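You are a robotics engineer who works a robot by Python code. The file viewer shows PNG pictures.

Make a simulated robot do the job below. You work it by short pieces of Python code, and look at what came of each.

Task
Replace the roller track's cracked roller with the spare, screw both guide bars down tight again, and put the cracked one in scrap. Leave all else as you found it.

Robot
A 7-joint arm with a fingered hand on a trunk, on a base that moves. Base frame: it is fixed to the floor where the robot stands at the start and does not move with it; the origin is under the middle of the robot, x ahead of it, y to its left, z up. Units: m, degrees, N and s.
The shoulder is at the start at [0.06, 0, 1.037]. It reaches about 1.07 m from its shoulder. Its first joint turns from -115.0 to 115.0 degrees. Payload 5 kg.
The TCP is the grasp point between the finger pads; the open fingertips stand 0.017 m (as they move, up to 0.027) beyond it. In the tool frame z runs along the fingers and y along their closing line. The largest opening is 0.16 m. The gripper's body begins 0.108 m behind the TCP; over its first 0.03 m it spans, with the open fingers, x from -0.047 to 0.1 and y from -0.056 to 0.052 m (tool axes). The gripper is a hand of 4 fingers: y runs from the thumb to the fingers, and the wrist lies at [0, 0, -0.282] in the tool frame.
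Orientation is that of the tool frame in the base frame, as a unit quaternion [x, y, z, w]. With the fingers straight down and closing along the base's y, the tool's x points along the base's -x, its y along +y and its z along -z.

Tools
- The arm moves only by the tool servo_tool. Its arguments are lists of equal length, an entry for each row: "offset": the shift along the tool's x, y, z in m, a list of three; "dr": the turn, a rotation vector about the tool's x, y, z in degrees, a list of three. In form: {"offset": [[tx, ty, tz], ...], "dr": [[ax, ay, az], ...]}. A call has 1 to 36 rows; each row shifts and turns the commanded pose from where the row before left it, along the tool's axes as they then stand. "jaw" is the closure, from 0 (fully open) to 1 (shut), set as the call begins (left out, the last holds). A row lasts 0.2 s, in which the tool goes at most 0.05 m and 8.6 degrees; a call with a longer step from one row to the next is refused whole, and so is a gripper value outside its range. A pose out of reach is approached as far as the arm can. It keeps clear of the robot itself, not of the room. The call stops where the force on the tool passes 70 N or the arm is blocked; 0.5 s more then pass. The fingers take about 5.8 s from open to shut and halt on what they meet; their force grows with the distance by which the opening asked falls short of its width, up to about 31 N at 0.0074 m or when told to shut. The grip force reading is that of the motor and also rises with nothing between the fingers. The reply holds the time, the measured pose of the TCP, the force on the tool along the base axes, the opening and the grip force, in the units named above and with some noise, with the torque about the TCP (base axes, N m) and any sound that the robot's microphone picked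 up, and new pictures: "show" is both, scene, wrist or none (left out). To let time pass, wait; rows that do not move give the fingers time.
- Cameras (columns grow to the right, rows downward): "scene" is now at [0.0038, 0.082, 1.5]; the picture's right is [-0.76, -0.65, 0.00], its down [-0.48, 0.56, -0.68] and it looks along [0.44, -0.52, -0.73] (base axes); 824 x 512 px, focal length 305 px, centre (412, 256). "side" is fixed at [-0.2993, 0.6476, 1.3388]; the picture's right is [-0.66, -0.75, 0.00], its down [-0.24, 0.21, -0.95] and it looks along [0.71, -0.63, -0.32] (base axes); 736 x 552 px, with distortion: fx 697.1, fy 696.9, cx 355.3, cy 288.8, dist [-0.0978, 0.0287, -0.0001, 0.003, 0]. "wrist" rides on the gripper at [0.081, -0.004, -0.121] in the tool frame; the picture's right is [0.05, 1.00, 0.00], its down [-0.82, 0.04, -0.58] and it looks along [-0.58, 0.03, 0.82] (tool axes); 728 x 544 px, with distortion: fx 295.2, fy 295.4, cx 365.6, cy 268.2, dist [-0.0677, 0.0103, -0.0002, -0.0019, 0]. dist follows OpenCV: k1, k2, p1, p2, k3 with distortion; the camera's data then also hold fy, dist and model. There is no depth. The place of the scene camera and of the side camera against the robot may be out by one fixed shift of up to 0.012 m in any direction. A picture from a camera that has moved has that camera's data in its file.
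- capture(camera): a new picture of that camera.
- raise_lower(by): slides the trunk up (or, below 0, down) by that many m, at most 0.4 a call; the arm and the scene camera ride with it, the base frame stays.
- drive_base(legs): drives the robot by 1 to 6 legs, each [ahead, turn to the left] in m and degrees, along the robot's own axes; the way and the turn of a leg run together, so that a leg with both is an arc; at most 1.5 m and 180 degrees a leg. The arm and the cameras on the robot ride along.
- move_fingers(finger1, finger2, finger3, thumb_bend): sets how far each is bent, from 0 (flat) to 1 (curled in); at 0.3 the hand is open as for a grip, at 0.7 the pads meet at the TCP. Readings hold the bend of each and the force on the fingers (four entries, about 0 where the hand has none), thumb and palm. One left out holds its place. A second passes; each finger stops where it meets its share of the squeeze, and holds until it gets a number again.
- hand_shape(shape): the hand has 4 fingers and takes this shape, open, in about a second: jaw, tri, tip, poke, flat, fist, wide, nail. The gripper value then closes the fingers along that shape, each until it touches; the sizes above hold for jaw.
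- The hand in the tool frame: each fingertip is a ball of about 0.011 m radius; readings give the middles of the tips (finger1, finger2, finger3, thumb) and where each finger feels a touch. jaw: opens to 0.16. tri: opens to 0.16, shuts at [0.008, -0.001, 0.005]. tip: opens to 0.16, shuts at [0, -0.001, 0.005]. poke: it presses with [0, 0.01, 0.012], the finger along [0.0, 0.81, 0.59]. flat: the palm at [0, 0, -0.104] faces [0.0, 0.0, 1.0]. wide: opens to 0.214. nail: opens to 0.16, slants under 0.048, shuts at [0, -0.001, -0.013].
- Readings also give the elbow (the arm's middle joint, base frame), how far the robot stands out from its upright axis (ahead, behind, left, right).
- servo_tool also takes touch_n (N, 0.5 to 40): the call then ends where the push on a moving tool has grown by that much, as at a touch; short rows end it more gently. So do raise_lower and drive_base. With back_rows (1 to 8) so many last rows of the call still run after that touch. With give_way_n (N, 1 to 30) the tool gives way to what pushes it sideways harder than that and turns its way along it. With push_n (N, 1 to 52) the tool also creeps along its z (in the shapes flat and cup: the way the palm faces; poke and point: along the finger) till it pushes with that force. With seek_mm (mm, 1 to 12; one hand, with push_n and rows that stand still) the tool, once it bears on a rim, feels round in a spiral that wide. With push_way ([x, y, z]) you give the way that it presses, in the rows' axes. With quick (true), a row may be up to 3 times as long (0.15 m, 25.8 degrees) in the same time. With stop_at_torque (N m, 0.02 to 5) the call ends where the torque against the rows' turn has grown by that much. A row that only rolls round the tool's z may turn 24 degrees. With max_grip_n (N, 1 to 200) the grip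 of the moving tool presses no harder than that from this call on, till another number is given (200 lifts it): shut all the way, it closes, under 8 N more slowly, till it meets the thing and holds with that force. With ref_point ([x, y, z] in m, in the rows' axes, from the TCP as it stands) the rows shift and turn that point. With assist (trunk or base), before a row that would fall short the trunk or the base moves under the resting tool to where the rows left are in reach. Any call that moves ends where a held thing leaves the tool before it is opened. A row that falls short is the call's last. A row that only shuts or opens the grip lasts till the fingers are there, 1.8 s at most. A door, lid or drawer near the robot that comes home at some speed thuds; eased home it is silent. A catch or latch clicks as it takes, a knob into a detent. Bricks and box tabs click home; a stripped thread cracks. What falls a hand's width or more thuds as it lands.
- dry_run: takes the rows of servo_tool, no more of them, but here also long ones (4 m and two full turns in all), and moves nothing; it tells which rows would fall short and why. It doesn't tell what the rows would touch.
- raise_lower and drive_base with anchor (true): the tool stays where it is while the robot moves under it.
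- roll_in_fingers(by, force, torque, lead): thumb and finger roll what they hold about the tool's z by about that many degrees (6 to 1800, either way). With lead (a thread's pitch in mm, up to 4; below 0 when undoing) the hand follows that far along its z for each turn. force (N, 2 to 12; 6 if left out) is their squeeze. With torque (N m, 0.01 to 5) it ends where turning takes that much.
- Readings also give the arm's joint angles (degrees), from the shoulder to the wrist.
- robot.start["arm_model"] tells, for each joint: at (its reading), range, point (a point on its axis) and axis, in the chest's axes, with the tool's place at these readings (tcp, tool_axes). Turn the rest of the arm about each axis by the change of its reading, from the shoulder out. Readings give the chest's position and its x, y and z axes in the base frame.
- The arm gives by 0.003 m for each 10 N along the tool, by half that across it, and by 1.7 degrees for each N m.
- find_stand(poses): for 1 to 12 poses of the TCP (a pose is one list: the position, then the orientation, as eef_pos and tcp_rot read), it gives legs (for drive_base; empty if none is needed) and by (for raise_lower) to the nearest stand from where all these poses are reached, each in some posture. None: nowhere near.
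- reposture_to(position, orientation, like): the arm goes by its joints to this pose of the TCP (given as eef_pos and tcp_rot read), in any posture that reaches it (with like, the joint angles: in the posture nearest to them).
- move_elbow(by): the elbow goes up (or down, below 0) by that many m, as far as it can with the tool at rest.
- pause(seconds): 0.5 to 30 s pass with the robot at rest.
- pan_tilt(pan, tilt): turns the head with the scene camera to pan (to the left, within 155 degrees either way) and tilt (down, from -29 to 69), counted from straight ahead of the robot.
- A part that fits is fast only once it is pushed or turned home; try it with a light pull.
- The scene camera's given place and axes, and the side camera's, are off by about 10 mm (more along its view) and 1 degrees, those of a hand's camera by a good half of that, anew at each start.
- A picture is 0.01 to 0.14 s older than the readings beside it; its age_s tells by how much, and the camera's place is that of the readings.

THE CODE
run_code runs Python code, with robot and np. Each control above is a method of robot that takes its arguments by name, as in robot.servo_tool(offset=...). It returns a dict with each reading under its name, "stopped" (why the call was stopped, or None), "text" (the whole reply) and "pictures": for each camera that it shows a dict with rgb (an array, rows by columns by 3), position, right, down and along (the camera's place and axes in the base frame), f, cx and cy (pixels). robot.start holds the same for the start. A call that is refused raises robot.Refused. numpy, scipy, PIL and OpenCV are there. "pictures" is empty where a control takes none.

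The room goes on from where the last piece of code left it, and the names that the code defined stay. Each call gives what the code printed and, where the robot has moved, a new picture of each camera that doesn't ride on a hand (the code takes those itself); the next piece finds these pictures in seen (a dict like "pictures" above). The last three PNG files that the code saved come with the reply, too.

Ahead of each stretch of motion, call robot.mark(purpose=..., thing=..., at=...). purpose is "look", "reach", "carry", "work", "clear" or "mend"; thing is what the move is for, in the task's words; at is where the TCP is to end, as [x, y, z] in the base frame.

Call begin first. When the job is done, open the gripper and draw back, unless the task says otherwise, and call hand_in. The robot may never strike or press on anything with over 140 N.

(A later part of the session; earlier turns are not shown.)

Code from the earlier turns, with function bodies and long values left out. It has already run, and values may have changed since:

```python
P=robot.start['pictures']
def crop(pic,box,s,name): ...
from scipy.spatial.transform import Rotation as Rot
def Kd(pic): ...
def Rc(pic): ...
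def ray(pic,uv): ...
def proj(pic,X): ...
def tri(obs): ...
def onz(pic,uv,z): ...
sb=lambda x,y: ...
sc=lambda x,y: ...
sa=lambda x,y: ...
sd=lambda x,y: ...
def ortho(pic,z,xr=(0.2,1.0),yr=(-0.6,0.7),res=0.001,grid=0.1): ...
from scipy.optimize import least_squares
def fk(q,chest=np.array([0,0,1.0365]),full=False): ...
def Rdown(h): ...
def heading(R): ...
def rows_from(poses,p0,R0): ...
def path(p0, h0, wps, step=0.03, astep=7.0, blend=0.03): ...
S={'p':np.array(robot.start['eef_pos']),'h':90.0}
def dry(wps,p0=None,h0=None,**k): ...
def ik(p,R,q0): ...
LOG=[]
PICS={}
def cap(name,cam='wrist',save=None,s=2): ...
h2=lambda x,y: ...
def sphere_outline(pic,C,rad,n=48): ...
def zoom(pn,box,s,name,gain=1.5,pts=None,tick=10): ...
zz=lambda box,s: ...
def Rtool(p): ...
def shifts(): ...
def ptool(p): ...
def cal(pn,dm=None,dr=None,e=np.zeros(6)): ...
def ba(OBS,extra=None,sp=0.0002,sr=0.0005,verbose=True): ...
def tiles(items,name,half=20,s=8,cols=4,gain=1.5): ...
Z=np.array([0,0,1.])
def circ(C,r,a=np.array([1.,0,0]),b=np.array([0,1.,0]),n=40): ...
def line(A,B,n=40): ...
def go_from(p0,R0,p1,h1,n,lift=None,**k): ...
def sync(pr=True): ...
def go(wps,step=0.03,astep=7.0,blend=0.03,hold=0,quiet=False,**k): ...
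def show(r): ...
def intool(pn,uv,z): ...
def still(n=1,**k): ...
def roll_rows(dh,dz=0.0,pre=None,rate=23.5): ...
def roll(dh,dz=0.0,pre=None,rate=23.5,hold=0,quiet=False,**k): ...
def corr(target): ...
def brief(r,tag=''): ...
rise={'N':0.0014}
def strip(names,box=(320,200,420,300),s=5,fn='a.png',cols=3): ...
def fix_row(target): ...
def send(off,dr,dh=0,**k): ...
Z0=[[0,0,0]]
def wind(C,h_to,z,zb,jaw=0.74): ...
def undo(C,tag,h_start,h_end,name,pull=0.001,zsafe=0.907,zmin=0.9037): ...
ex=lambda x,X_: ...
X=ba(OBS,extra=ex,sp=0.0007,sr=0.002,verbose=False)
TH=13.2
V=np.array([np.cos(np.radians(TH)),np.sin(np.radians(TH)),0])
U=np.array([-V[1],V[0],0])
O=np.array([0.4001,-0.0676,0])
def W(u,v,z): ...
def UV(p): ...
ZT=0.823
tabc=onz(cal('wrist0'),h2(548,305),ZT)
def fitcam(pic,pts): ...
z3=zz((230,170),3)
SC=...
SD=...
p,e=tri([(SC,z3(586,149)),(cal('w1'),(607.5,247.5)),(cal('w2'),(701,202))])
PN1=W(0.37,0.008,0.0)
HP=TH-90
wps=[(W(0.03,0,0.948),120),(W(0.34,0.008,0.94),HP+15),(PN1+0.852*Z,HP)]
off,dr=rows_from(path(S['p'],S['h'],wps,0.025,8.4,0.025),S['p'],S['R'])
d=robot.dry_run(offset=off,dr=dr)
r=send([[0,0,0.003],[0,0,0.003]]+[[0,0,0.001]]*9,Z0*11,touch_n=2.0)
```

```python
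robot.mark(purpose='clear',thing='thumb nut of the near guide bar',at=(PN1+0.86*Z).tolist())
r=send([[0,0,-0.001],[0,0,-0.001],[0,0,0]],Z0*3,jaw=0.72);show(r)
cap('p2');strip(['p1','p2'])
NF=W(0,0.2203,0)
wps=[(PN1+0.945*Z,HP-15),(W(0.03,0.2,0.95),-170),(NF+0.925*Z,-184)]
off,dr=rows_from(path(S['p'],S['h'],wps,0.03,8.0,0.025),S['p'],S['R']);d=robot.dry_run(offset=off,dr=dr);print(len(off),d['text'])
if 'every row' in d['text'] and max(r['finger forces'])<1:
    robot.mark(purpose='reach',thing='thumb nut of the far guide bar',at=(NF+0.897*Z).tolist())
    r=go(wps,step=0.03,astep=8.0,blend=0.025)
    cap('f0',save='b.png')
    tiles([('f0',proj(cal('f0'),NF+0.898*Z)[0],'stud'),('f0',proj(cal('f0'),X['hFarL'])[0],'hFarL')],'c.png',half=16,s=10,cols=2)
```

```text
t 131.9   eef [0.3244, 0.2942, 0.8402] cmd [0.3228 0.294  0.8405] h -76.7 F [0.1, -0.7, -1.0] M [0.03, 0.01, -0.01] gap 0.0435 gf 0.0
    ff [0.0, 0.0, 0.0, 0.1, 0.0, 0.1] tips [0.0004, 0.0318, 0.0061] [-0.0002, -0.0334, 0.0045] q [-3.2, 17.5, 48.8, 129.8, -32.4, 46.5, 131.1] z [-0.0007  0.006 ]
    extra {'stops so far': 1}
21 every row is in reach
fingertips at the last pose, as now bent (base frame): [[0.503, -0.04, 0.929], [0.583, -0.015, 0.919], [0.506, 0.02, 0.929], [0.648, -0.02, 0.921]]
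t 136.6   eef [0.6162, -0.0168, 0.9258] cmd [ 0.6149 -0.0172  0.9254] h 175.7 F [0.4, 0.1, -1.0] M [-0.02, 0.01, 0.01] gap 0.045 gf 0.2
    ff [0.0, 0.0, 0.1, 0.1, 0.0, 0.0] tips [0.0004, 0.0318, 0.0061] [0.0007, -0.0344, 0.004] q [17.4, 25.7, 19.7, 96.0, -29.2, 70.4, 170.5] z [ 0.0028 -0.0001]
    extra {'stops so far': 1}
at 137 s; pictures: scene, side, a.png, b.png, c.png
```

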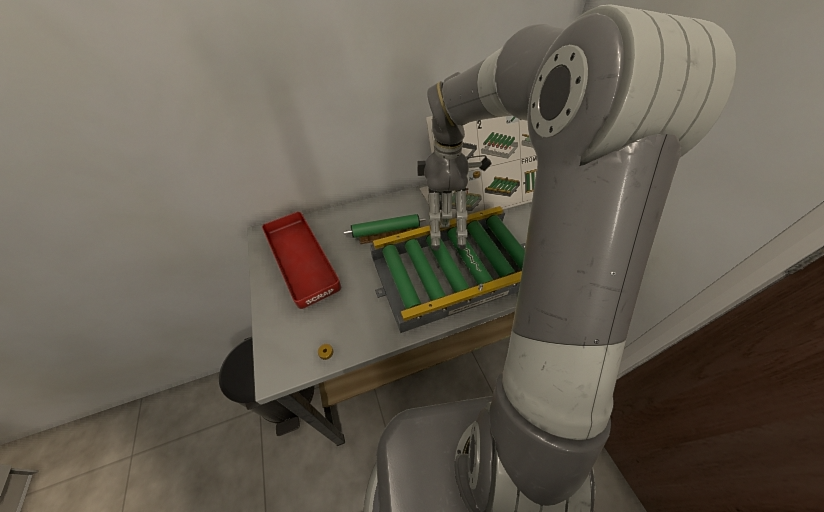

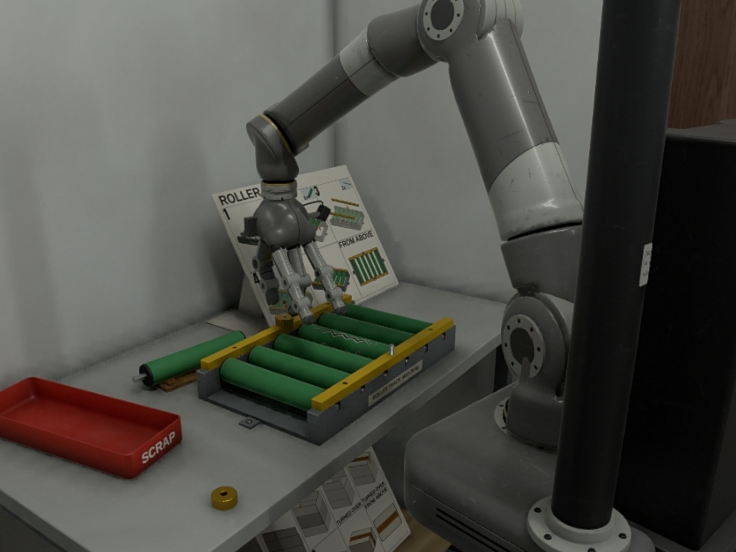

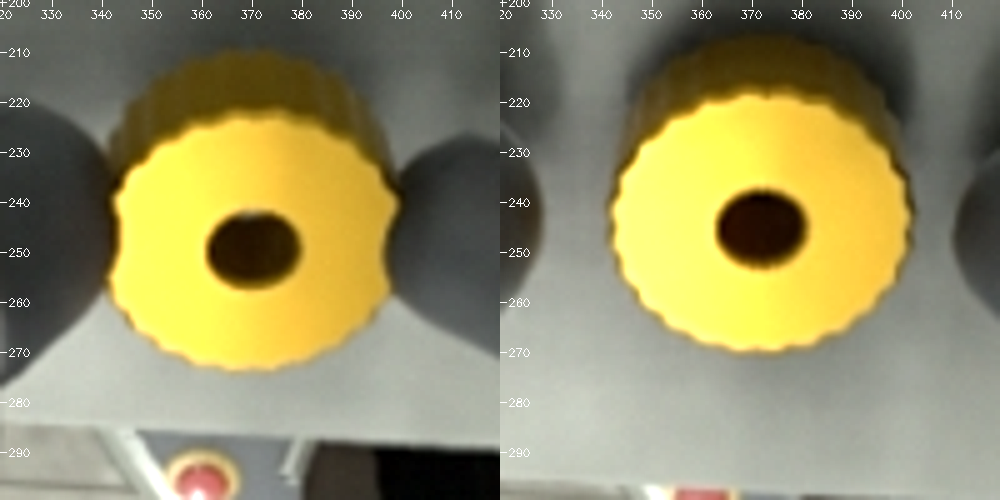

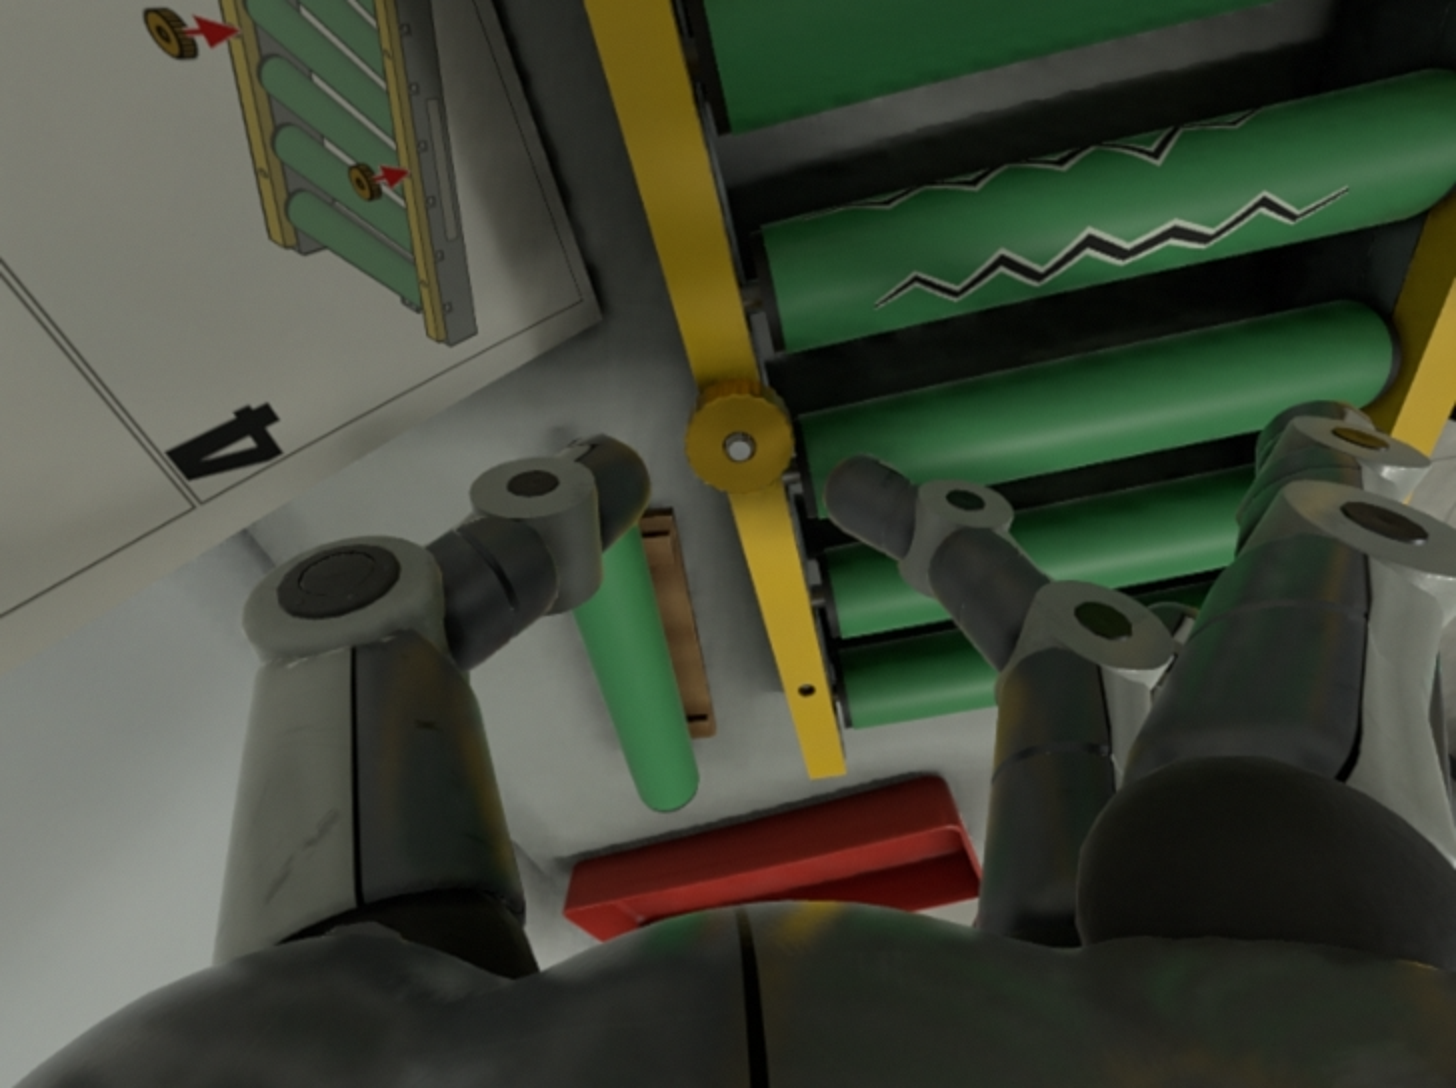

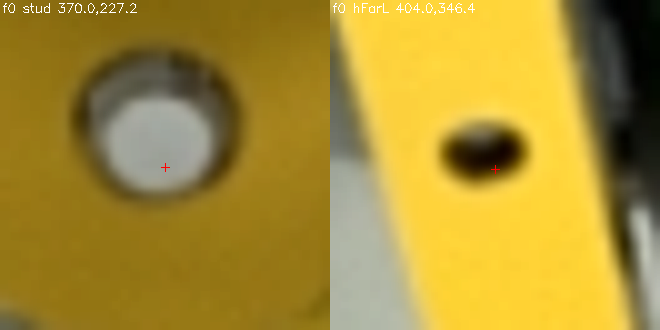

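```python
def world(pn,uv,z):
    # point in the frame of the commanded pose
    return onz(cal(pn),uv,z)
print(UV(onz(cal('f0'),(369.4,224.8),0.898)),UV(onz(cal('f0'),(402.8,344.8),0.8828)),UV(ptool(PICS['f0'])),UV(S['p']),UV(onz(cal('f0'),h2(603,319),0.826)))
print('nut1',onz(cal('p2'),(372.0,245.0),0.8338),ptool(PICS['p2']))
NF=W(-0.0008,0.2203,0)
r=go([(NF+0.8985*Z,-182)],step=0.01,touch_n=4)
cap('f1');strip(['f1'],box=(270,190,470,310))
print(proj(cal('f1'),[ptool(PICS['f1'])+Rtool(PICS['f1'])@np.array([0,0,z]) for z in(0,0.005)]))
```

```text
[-0.0016  0.2203  0.898 ] [0.1212 0.2208 0.8828] [-0.0009  0.2208  0.9239] [-0.      0.2207  0.9254] [-0.0311  0.2644  0.826 ]
nut1 [0.3228 0.2923 0.8338] [0.3238 0.2943 0.8411]
t 138.2   eef [0.6139, -0.018, 0.8986] cmd [ 0.615  -0.0181  0.8984] h 177.9 F [0.6, -0.2, 0.3] M [0.01, 0.03, 0.02] gap 0.045 gf 0.1
    ff [0.0, 0.0, 0.1, 0.0, 0.0, 0.0] tips [0.0004, 0.0318, 0.0061] [0.0007, -0.0344, 0.004] q [18.6, 27.5, 21.2, 97.8, -29.7, 66.6, 170.9] z [0. 0.]
    extra {'stops so far': 1}
[[369.0979 249.8263]
 [369.0082 244.6879]]
at 138 s; pictures: scene, side, a.png
```

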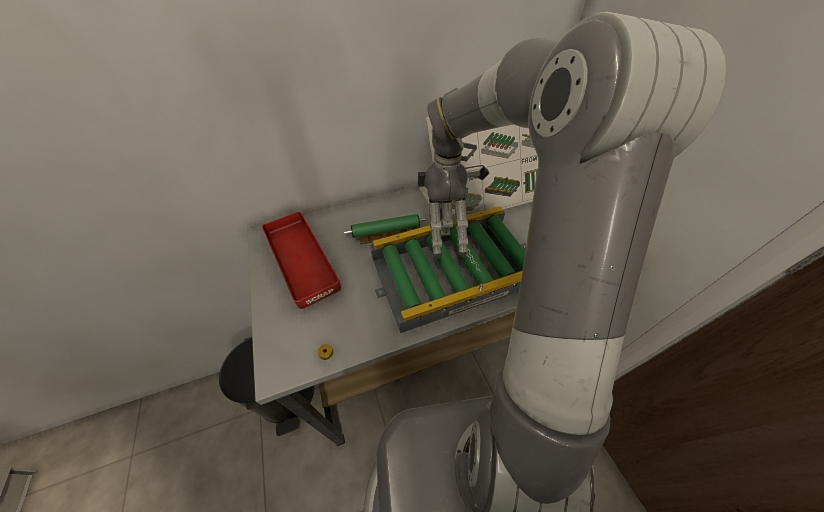

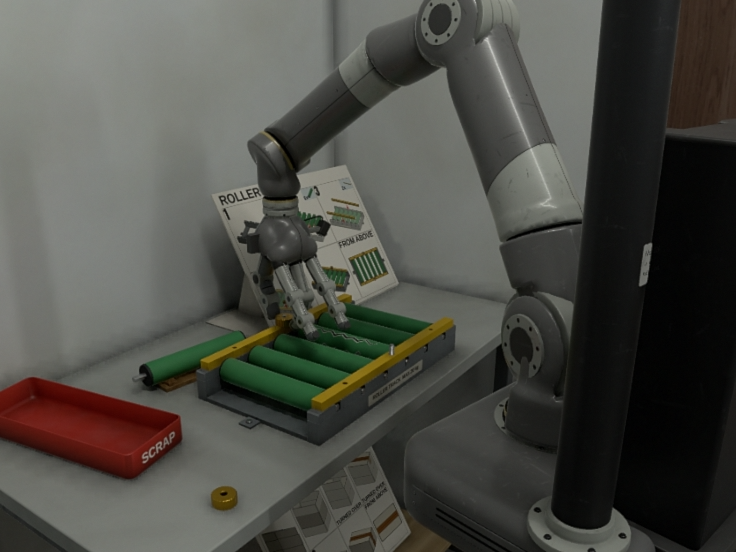

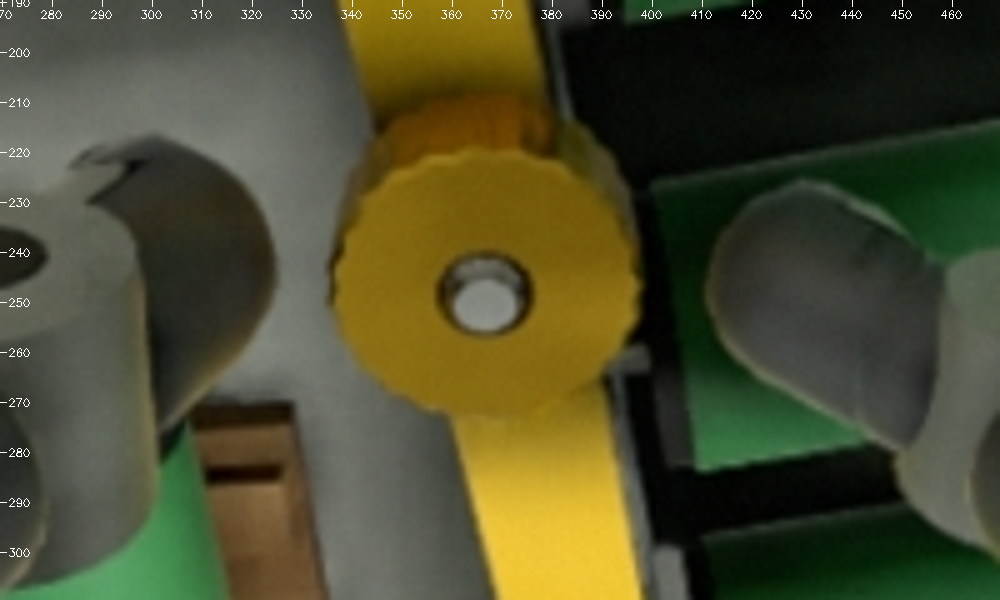

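```python
NF=np.array([0.6153,-0.0176,0])
robot.mark(purpose='work',thing='thumb nut of the far guide bar',at=(NF+0.8985*Z).tolist())
o,d=fix_row(NF+0.898*Z)
r=send(o+Z0*3,d+Z0*3,jaw=1.0,max_grip_n=200);show(r)
for a in (3,4,6):
    r=send(Z0,[[0,0,-a]],stop_at_torque=0.9);brief(r,'h %.1f'%heading(Rot.from_quat(r['tcp_rot']).as_matrix()))
    if r['stopped'] or abs(r['moment'][2])>0.9:break
cap('f2');strip(['f1','f2'],box=(300,190,440,310))
```

```text
t 140.2   eef [0.6152, -0.0167, 0.8979] cmd [ 0.6151 -0.0179  0.898 ] h 177.9 F [-0.59, 0.45, 0.04] M [0.04, 0.07, -0.01] gap 0.0269 gf 31.2
    ff [0.0, 28.4, 0.0, 0.0, 27.8, 0.0] tips [-0.0002, 0.0206, 0.0068] [-0.0004, -0.0254, 0.0027] q [18.5, 27.7, 21.1, 97.7, -29.8, 66.7, 170.9] z [-0.0028  0.0001]
    extra {'touch': [None, [0.0008, 0.0142, 0.0063], None, [-0.0004, -0.0161, 0.0029]], 'stops so far': 1}
h -179.2 t 141.2  eef [0.6152, -0.0167, 0.898] F [0.0, -1.0, -0.8] M [0.02, 0.04, -0.03] gap 0.0269 ff [0.1, 28.2, 0.1, 0.0, 27.7] j7 168.2 {}
h -175.2 t 141.6  eef [0.6152, -0.0168, 0.8979] F [-1.4, 0.9, -0.5] M [-0.02, 0.11, 0.0] gap 0.0272 ff [0.0, 28.7, 0.1, 0.0, 27.7] j7 164.7 {}
h -169.0 t 142.1  eef [0.6152, -0.0169, 0.898] F [0.2, -0.3, -0.1] M [0.0, 0.07, -0.04] gap 0.0272 ff [0.1, 28.6, 0.1, 0.0, 27.7] j7 158.7 {}
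at 142 s; pictures: scene, side, a.png
```

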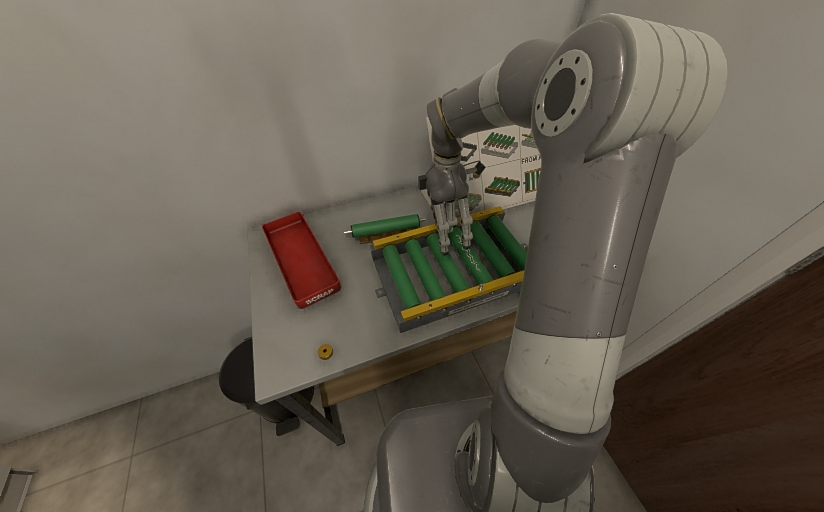

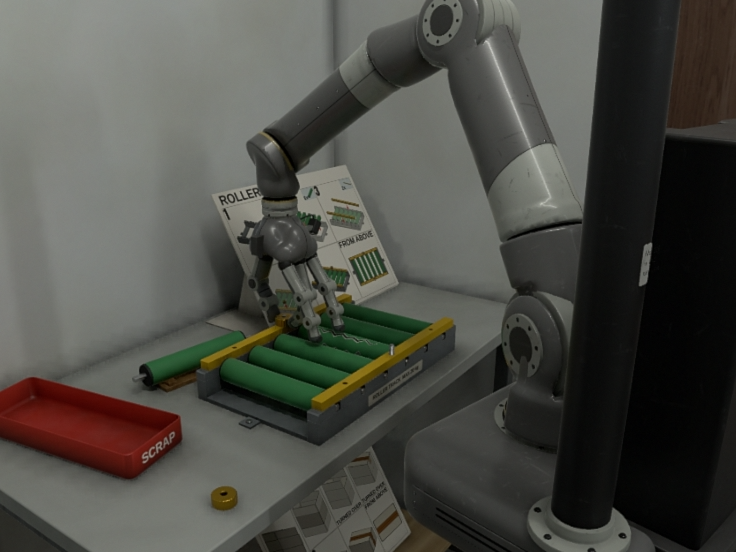

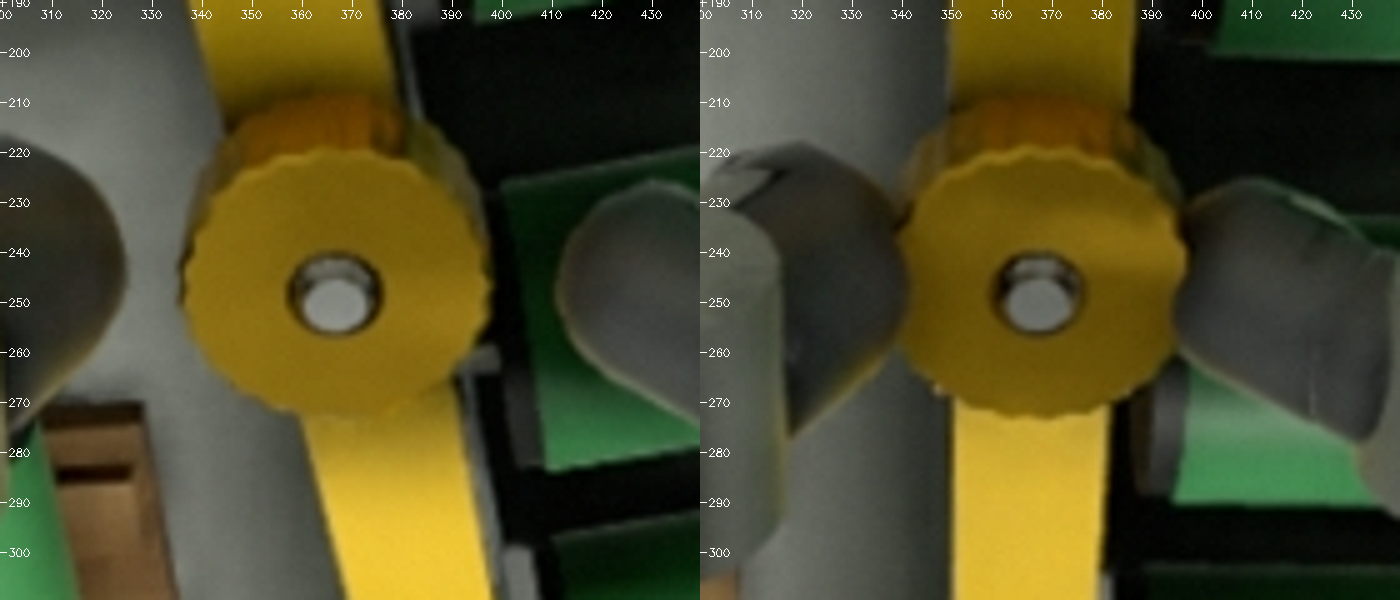

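```python
o,d=roll_rows(32,0.0001,rate=12);r=send(o,d,stop_at_torque=0.4);brief(r)
rise['F']=0.00015
robot.mark(purpose='work',thing='thumb nut of the far guide bar',at=(NF+0.904*Z).tolist())
r=undo(NF,'F',-181,-62,'f3',pull=0.0,zmin=0.9028);print(r['touch'])
crop(PICS['f3'],(0,0,728,544),2,'a.png')
```

```text
t 143.2  eef [0.6153, -0.0174, 0.8974] F [-0.4, -1.8, 0.6] M [-0.07, 0.07, -0.01] gap 0.0272 ff [0.0, 28.8, 0.0, 0.0, 27.8] j7 129.2 {}
f3 t 148.7  eef [0.616, -0.0167, 0.9053] F [0.1, 0.0, 2.4] M [0.05, -0.02, -0.05] gap 0.0263 ff [0.0, 12.1, 0.1, 0.0, 12.5] j7 59.6 {}
[None, [-0.0012, 0.0157, 0.007], None, [0.001, -0.0161, 0.0064]]
at 149 s; pictures: scene, side, a.png
```

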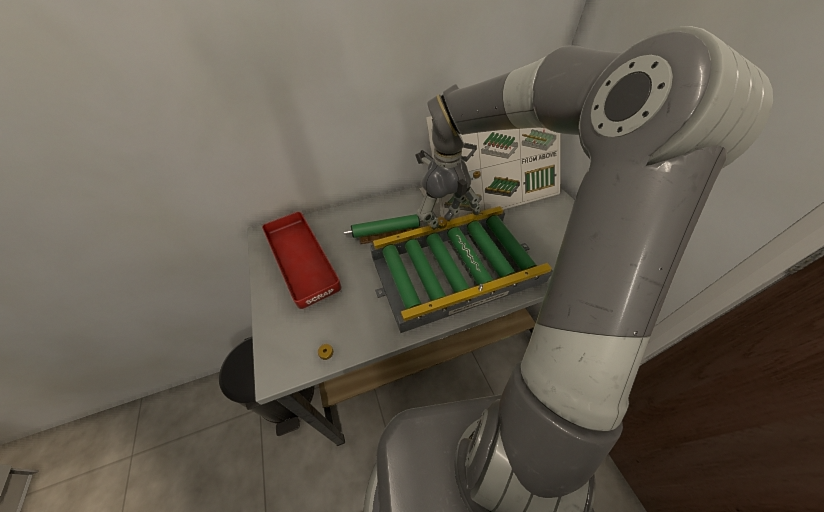

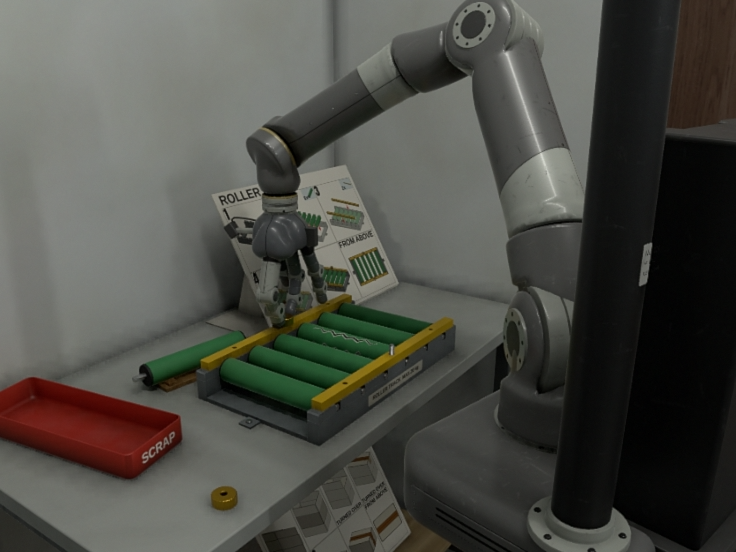

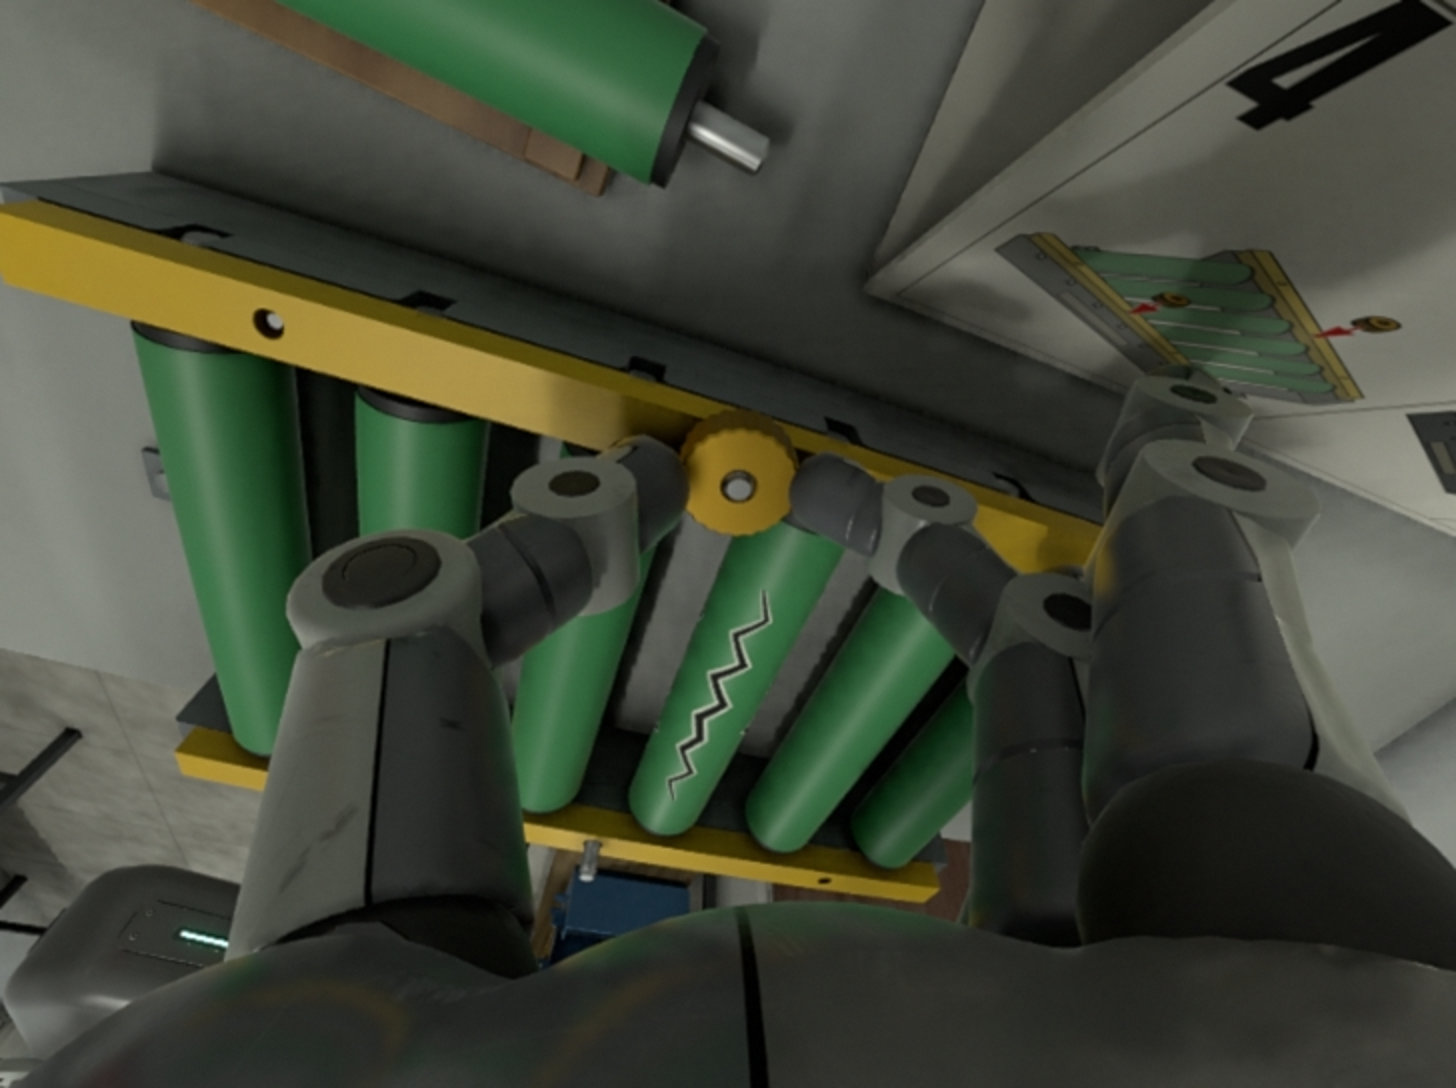

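```python
for r in LOG[-4:]:print(r['joint angles'],r['elbow'],r['eef_pos'],heading(Rot.from_quat(r['tcp_rot']).as_matrix()),r.get("joints allow a turn about the tool's z of"))
print(S['p'],LOG[-1]['fingertips'])
for dh in(-108,-119,-135):
    o,d=roll_rows(dh);print(dh,robot.dry_run(offset=o,dr=d)['text'][:250])
p=PICS['f3']
for i in(0,2):
    c=UV(ptool(p)+Rtool(p)@p['tips'][i]);print(c,'card face v',0.2644+(c[2]-0.826)*0.572)
```

```text
[19.8, 28.0, 23.0, 97.6, -31.2, 67.1, 158.7] [0.2653, -0.0559, 1.3614] [0.6152, -0.0169, 0.898] -168.96611195581292 [20.0, -350.0]
[24.5, 29.2, 29.2, 97.6, -35.2, 67.9, 129.2] [0.2673, -0.0704, 1.3627] [0.6153, -0.0174, 0.8974] -136.92410055342467 [50.0, -320.0]
[18.8, 27.4, 21.4, 97.2, -29.9, 67.8, 169.0] [0.2663, -0.0542, 1.3641] [0.6138, -0.0174, 0.9039] 179.18960482406575 [10.0, -360.0]
[34.9, 32.5, 43.7, 97.3, -45.0, 71.2, 59.6] [0.2682, -0.1086, 1.3497] [0.616, -0.0167, 0.9053] -61.983214256731586 [130.0, -240.0]
[ 0.6149 -0.0178  0.9034] [[0.0301, 0.1021, 0.0024], [-0.0004, 0.0233, 0.0062], [-0.0298, 0.0978, 0.0039], [0.0001, -0.025, 0.0036]]
-108 every row is in reach
fingertips at the last pose, as now bent (base frame): [[0.52, -0.065, 0.902], [0.592, -0.022, 0.898], [0.513, -0.005, 0.9], [0.639, -0.014, 0.9]]
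-119 every row is in reach
fingertips at the last pose, as now bent (base frame): [[0.512, -0.046, 0.902], [0.592, -0.017, 0.898], [0.517, 0.014, 0.9], [0.64, -0.018, 0.9]]
-135 every row is in reach
fingertips at the last pose, as now bent (base frame): [[0.509, -0.017, 0.902], [0.593, -0.011, 0.898], [0.53, 0.039, 0.9], [0.639, -0.025, 0.9]]
[-0.0914  0.2766  0.9028] card face v 0.3083531720372229
[-0.1025  0.2176  0.9014] card face v 0.30751348660846106
at 149 s; pictures: scene, side
```

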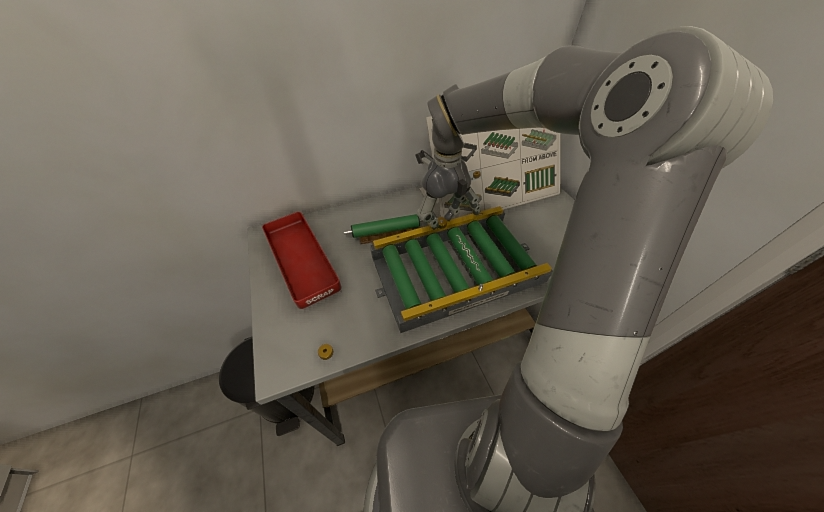

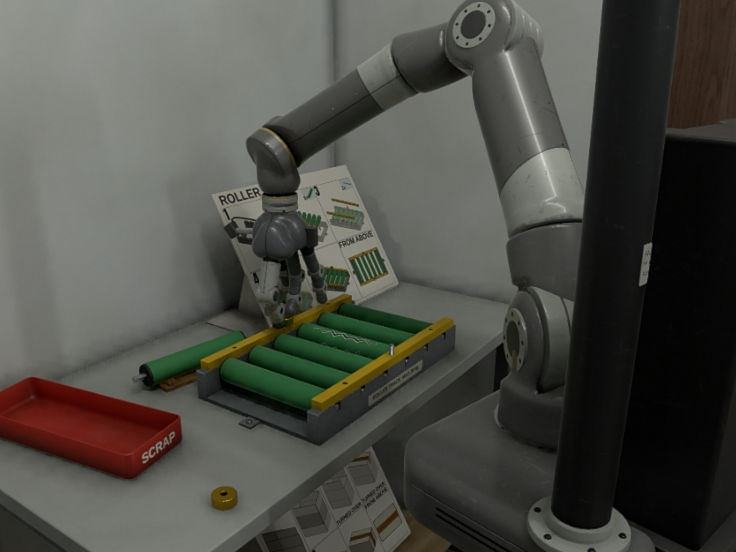

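```python
names=[]
for k in range(4,10):
    r=undo(NF,'F',-182,-61,'f%d'%k,pull=0.0,zmin=0.9028);names.append('f%d'%k)
strip(names);print(rise)
```

```text
f4 t 154.7  eef [0.6145, -0.0181, 0.9037] F [2.1, -0.3, 1.1] M [0.0, 0.02, -0.01] gap 0.0268 ff [0.1, 13.3, 0.1, 0.0, 10.8] j7 58.2 {}
f5 t 160.6  eef [0.6161, -0.0193, 0.9041] F [1.8, -2.5, -0.1] M [0.02, -0.04, -0.07] gap 0.0293 ff [0.1, 12.4, 0.1, 0.0, 8.8] j7 58.3 {}
f6 t 166.6  eef [0.615, -0.0175, 0.903] F [1.1, -1.7, 0.3] M [-0.01, -0.01, -0.03] gap 0.0254 ff [0.1, 13.7, 0.1, 0.0, 10.6] j7 59.1 {}
f7 t 172.4  eef [0.616, -0.0186, 0.904] F [2.1, -0.4, -0.4] M [0.01, -0.02, -0.01] gap 0.0285 ff [0.1, 11.5, 0.1, 0.0, 10.9] j7 58.4 {}
f8 t 179.0  eef [0.6161, -0.0185, 0.9031] F [1.1, -0.3, 0.1] M [-0.02, 0.01, -0.04] gap 0.0277 ff [0.0, 12.3, 0.0, 0.0, 11.3] j7 58.5 {}
f9 t 184.9  eef [0.6159, -0.0171, 0.903] F [3.5, 0.4, 0.7] M [0.03, -0.02, -0.04] gap 0.029 ff [0.0, 11.9, 0.0, 0.0, 10.1] j7 58.7 {}
{'N': np.float64(0.006868317677733714), 'F': np.float64(0.003084072593152137)}
at 185 s; pictures: scene, side, a.png
```

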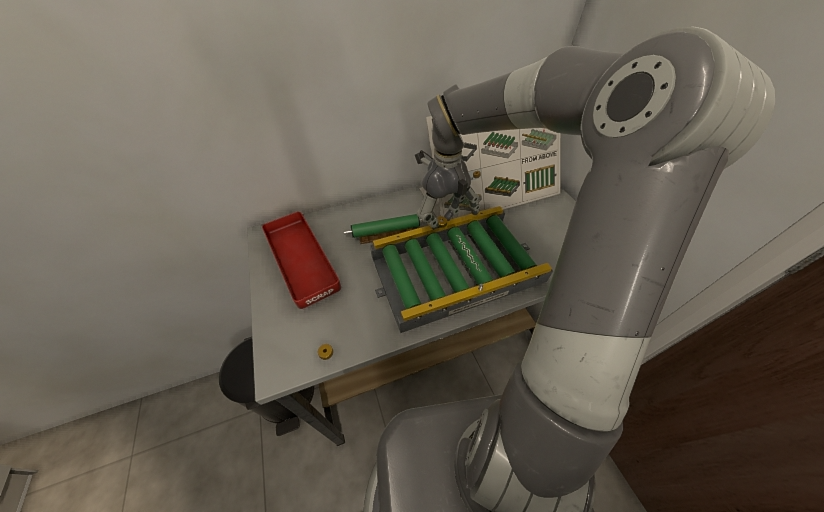

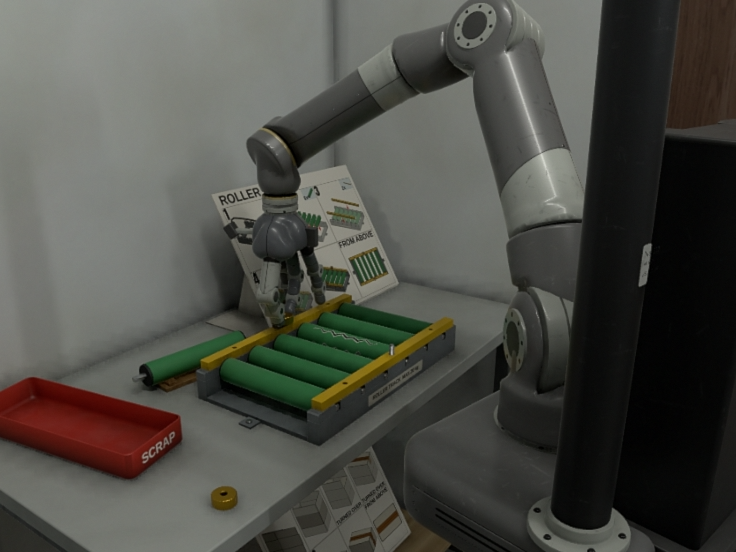

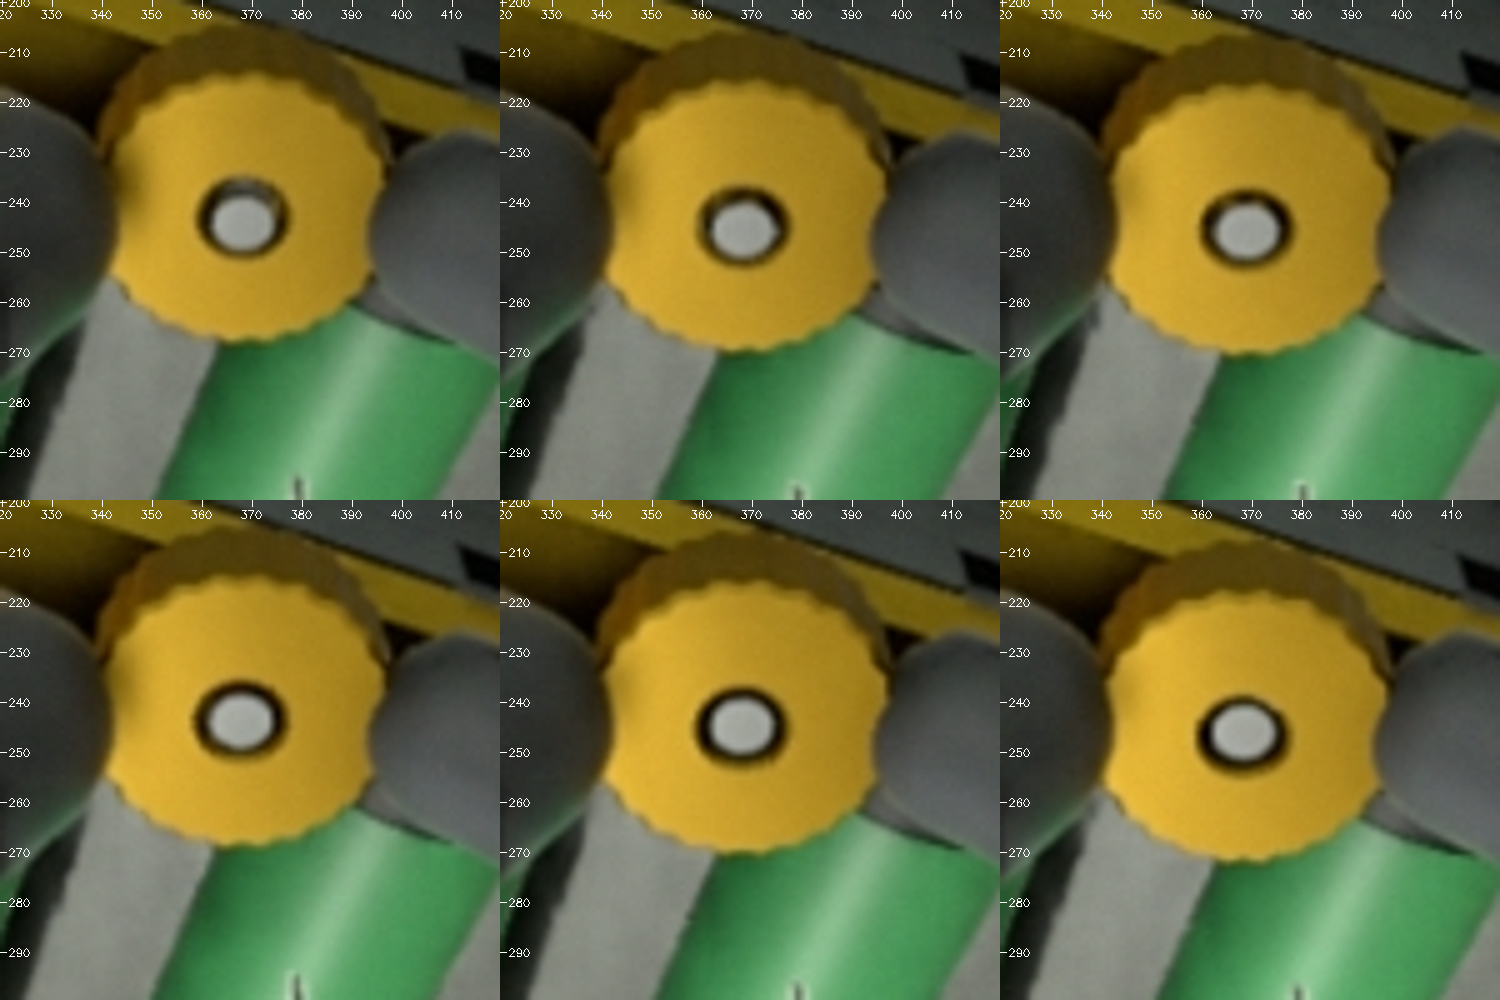

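```python
NF=np.array([0.6156,-0.0178,0])
names=[]
for k in range(10,19):
    r=undo(NF,'F',-182,-61,'f%d'%k,pull=0.0015,zmin=0.903);names.append('f%d'%k)
    if r['wrist_force'][2]>-1.6:break
strip(names);print(rise)
```

```text
f10 t 190.8  eef [0.6166, -0.0176, 0.9026] F [-0.4, -1.1, -4.3] M [-0.08, 0.0, -0.02] gap 0.0293 ff [0.0, 10.9, 0.0, 0.1, 10.2] j7 59.4 {}
f11 t 197.4  eef [0.6166, -0.0171, 0.9028] F [-0.5, 2.8, -1.1] M [0.0, -0.01, -0.02] gap 0.0274 ff [0.0, 11.2, 0.1, 0.0, 13.6] j7 59.0 {}
{'N': np.float64(0.006868317677733714), 'F': np.float64(0.003924288664693179)}
at 197 s; pictures: scene, side, a.png
```

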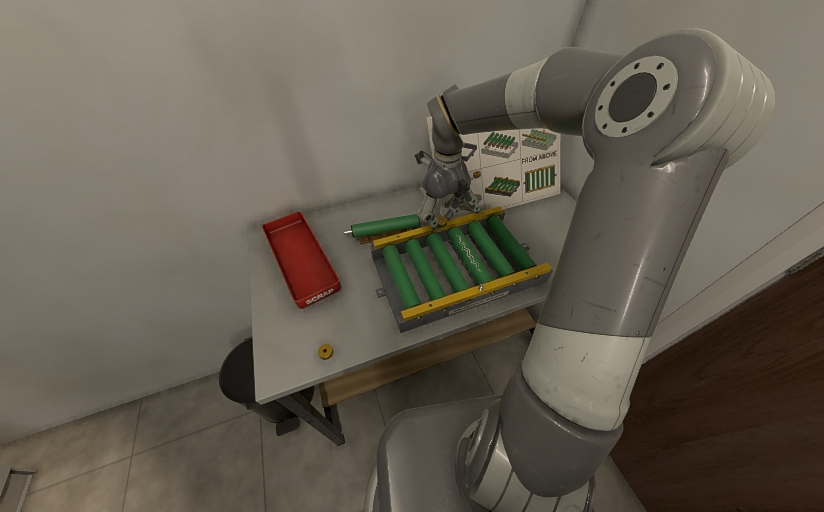

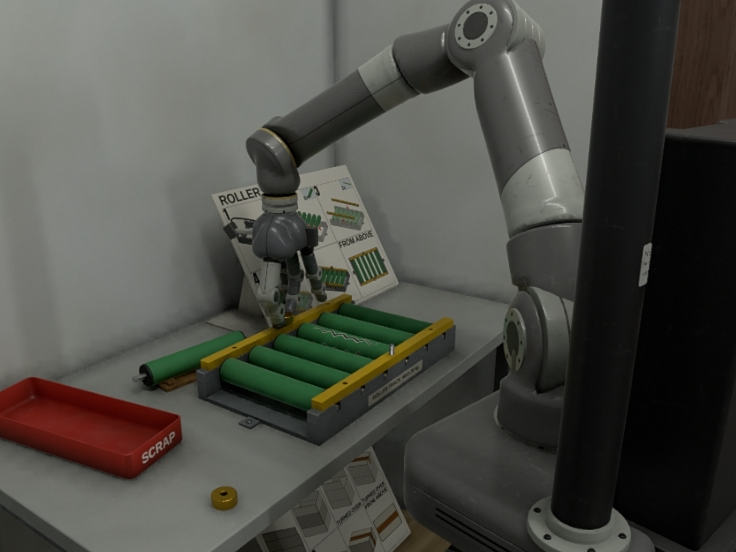

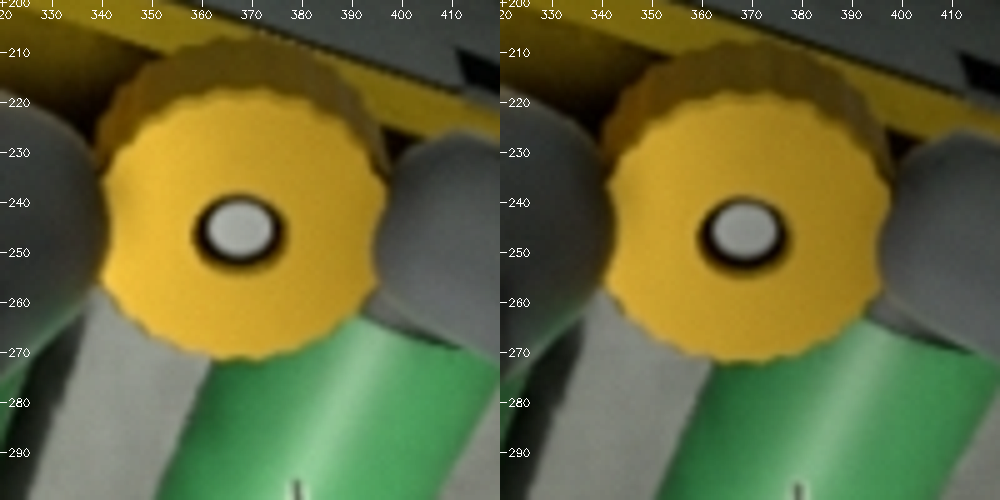

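```python
names=[]
for k in range(12,19):
    r=undo(NF,'F',-182,-61,'f%d'%k,pull=0.002,zmin=0.903);names.append('f%d'%k);print('   cmd',S['p'])
    if r['wrist_force'][2]>-1.5 and k>12:break
strip(names);print(rise)
```

```text
f12 t 203.0  eef [0.6166, -0.0192, 0.9036] F [-1.1, -0.5, -4.9] M [-0.02, 0.01, -0.01] gap 0.0264 ff [0.0, 12.2, 0.0, 0.1, 12.6] j7 58.8 {}
   cmd [ 0.6157 -0.018   0.9052]
f13 t 209.2  eef [0.6157, -0.017, 0.9026] F [0.4, 2.2, -3.4] M [-0.02, -0.02, -0.04] gap 0.0263 ff [0.1, 11.2, 0.0, 0.0, 13.3] j7 59.1 {}
   cmd [ 0.6151 -0.018   0.9051]
f14 t 215.5  eef [0.6161, -0.0179, 0.9054] F [-1.2, -1.2, -0.6] M [-0.03, 0.01, 0.04] gap 0.0263 ff [0.0, 12.2, 0.0, 0.1, 12.3] j7 58.7 {}
   cmd [ 0.6158 -0.0176  0.9052]
{'N': np.float64(0.006868317677733714), 'F': np.float64(0.0051847275390898)}
at 216 s; pictures: scene, side, a.png
```

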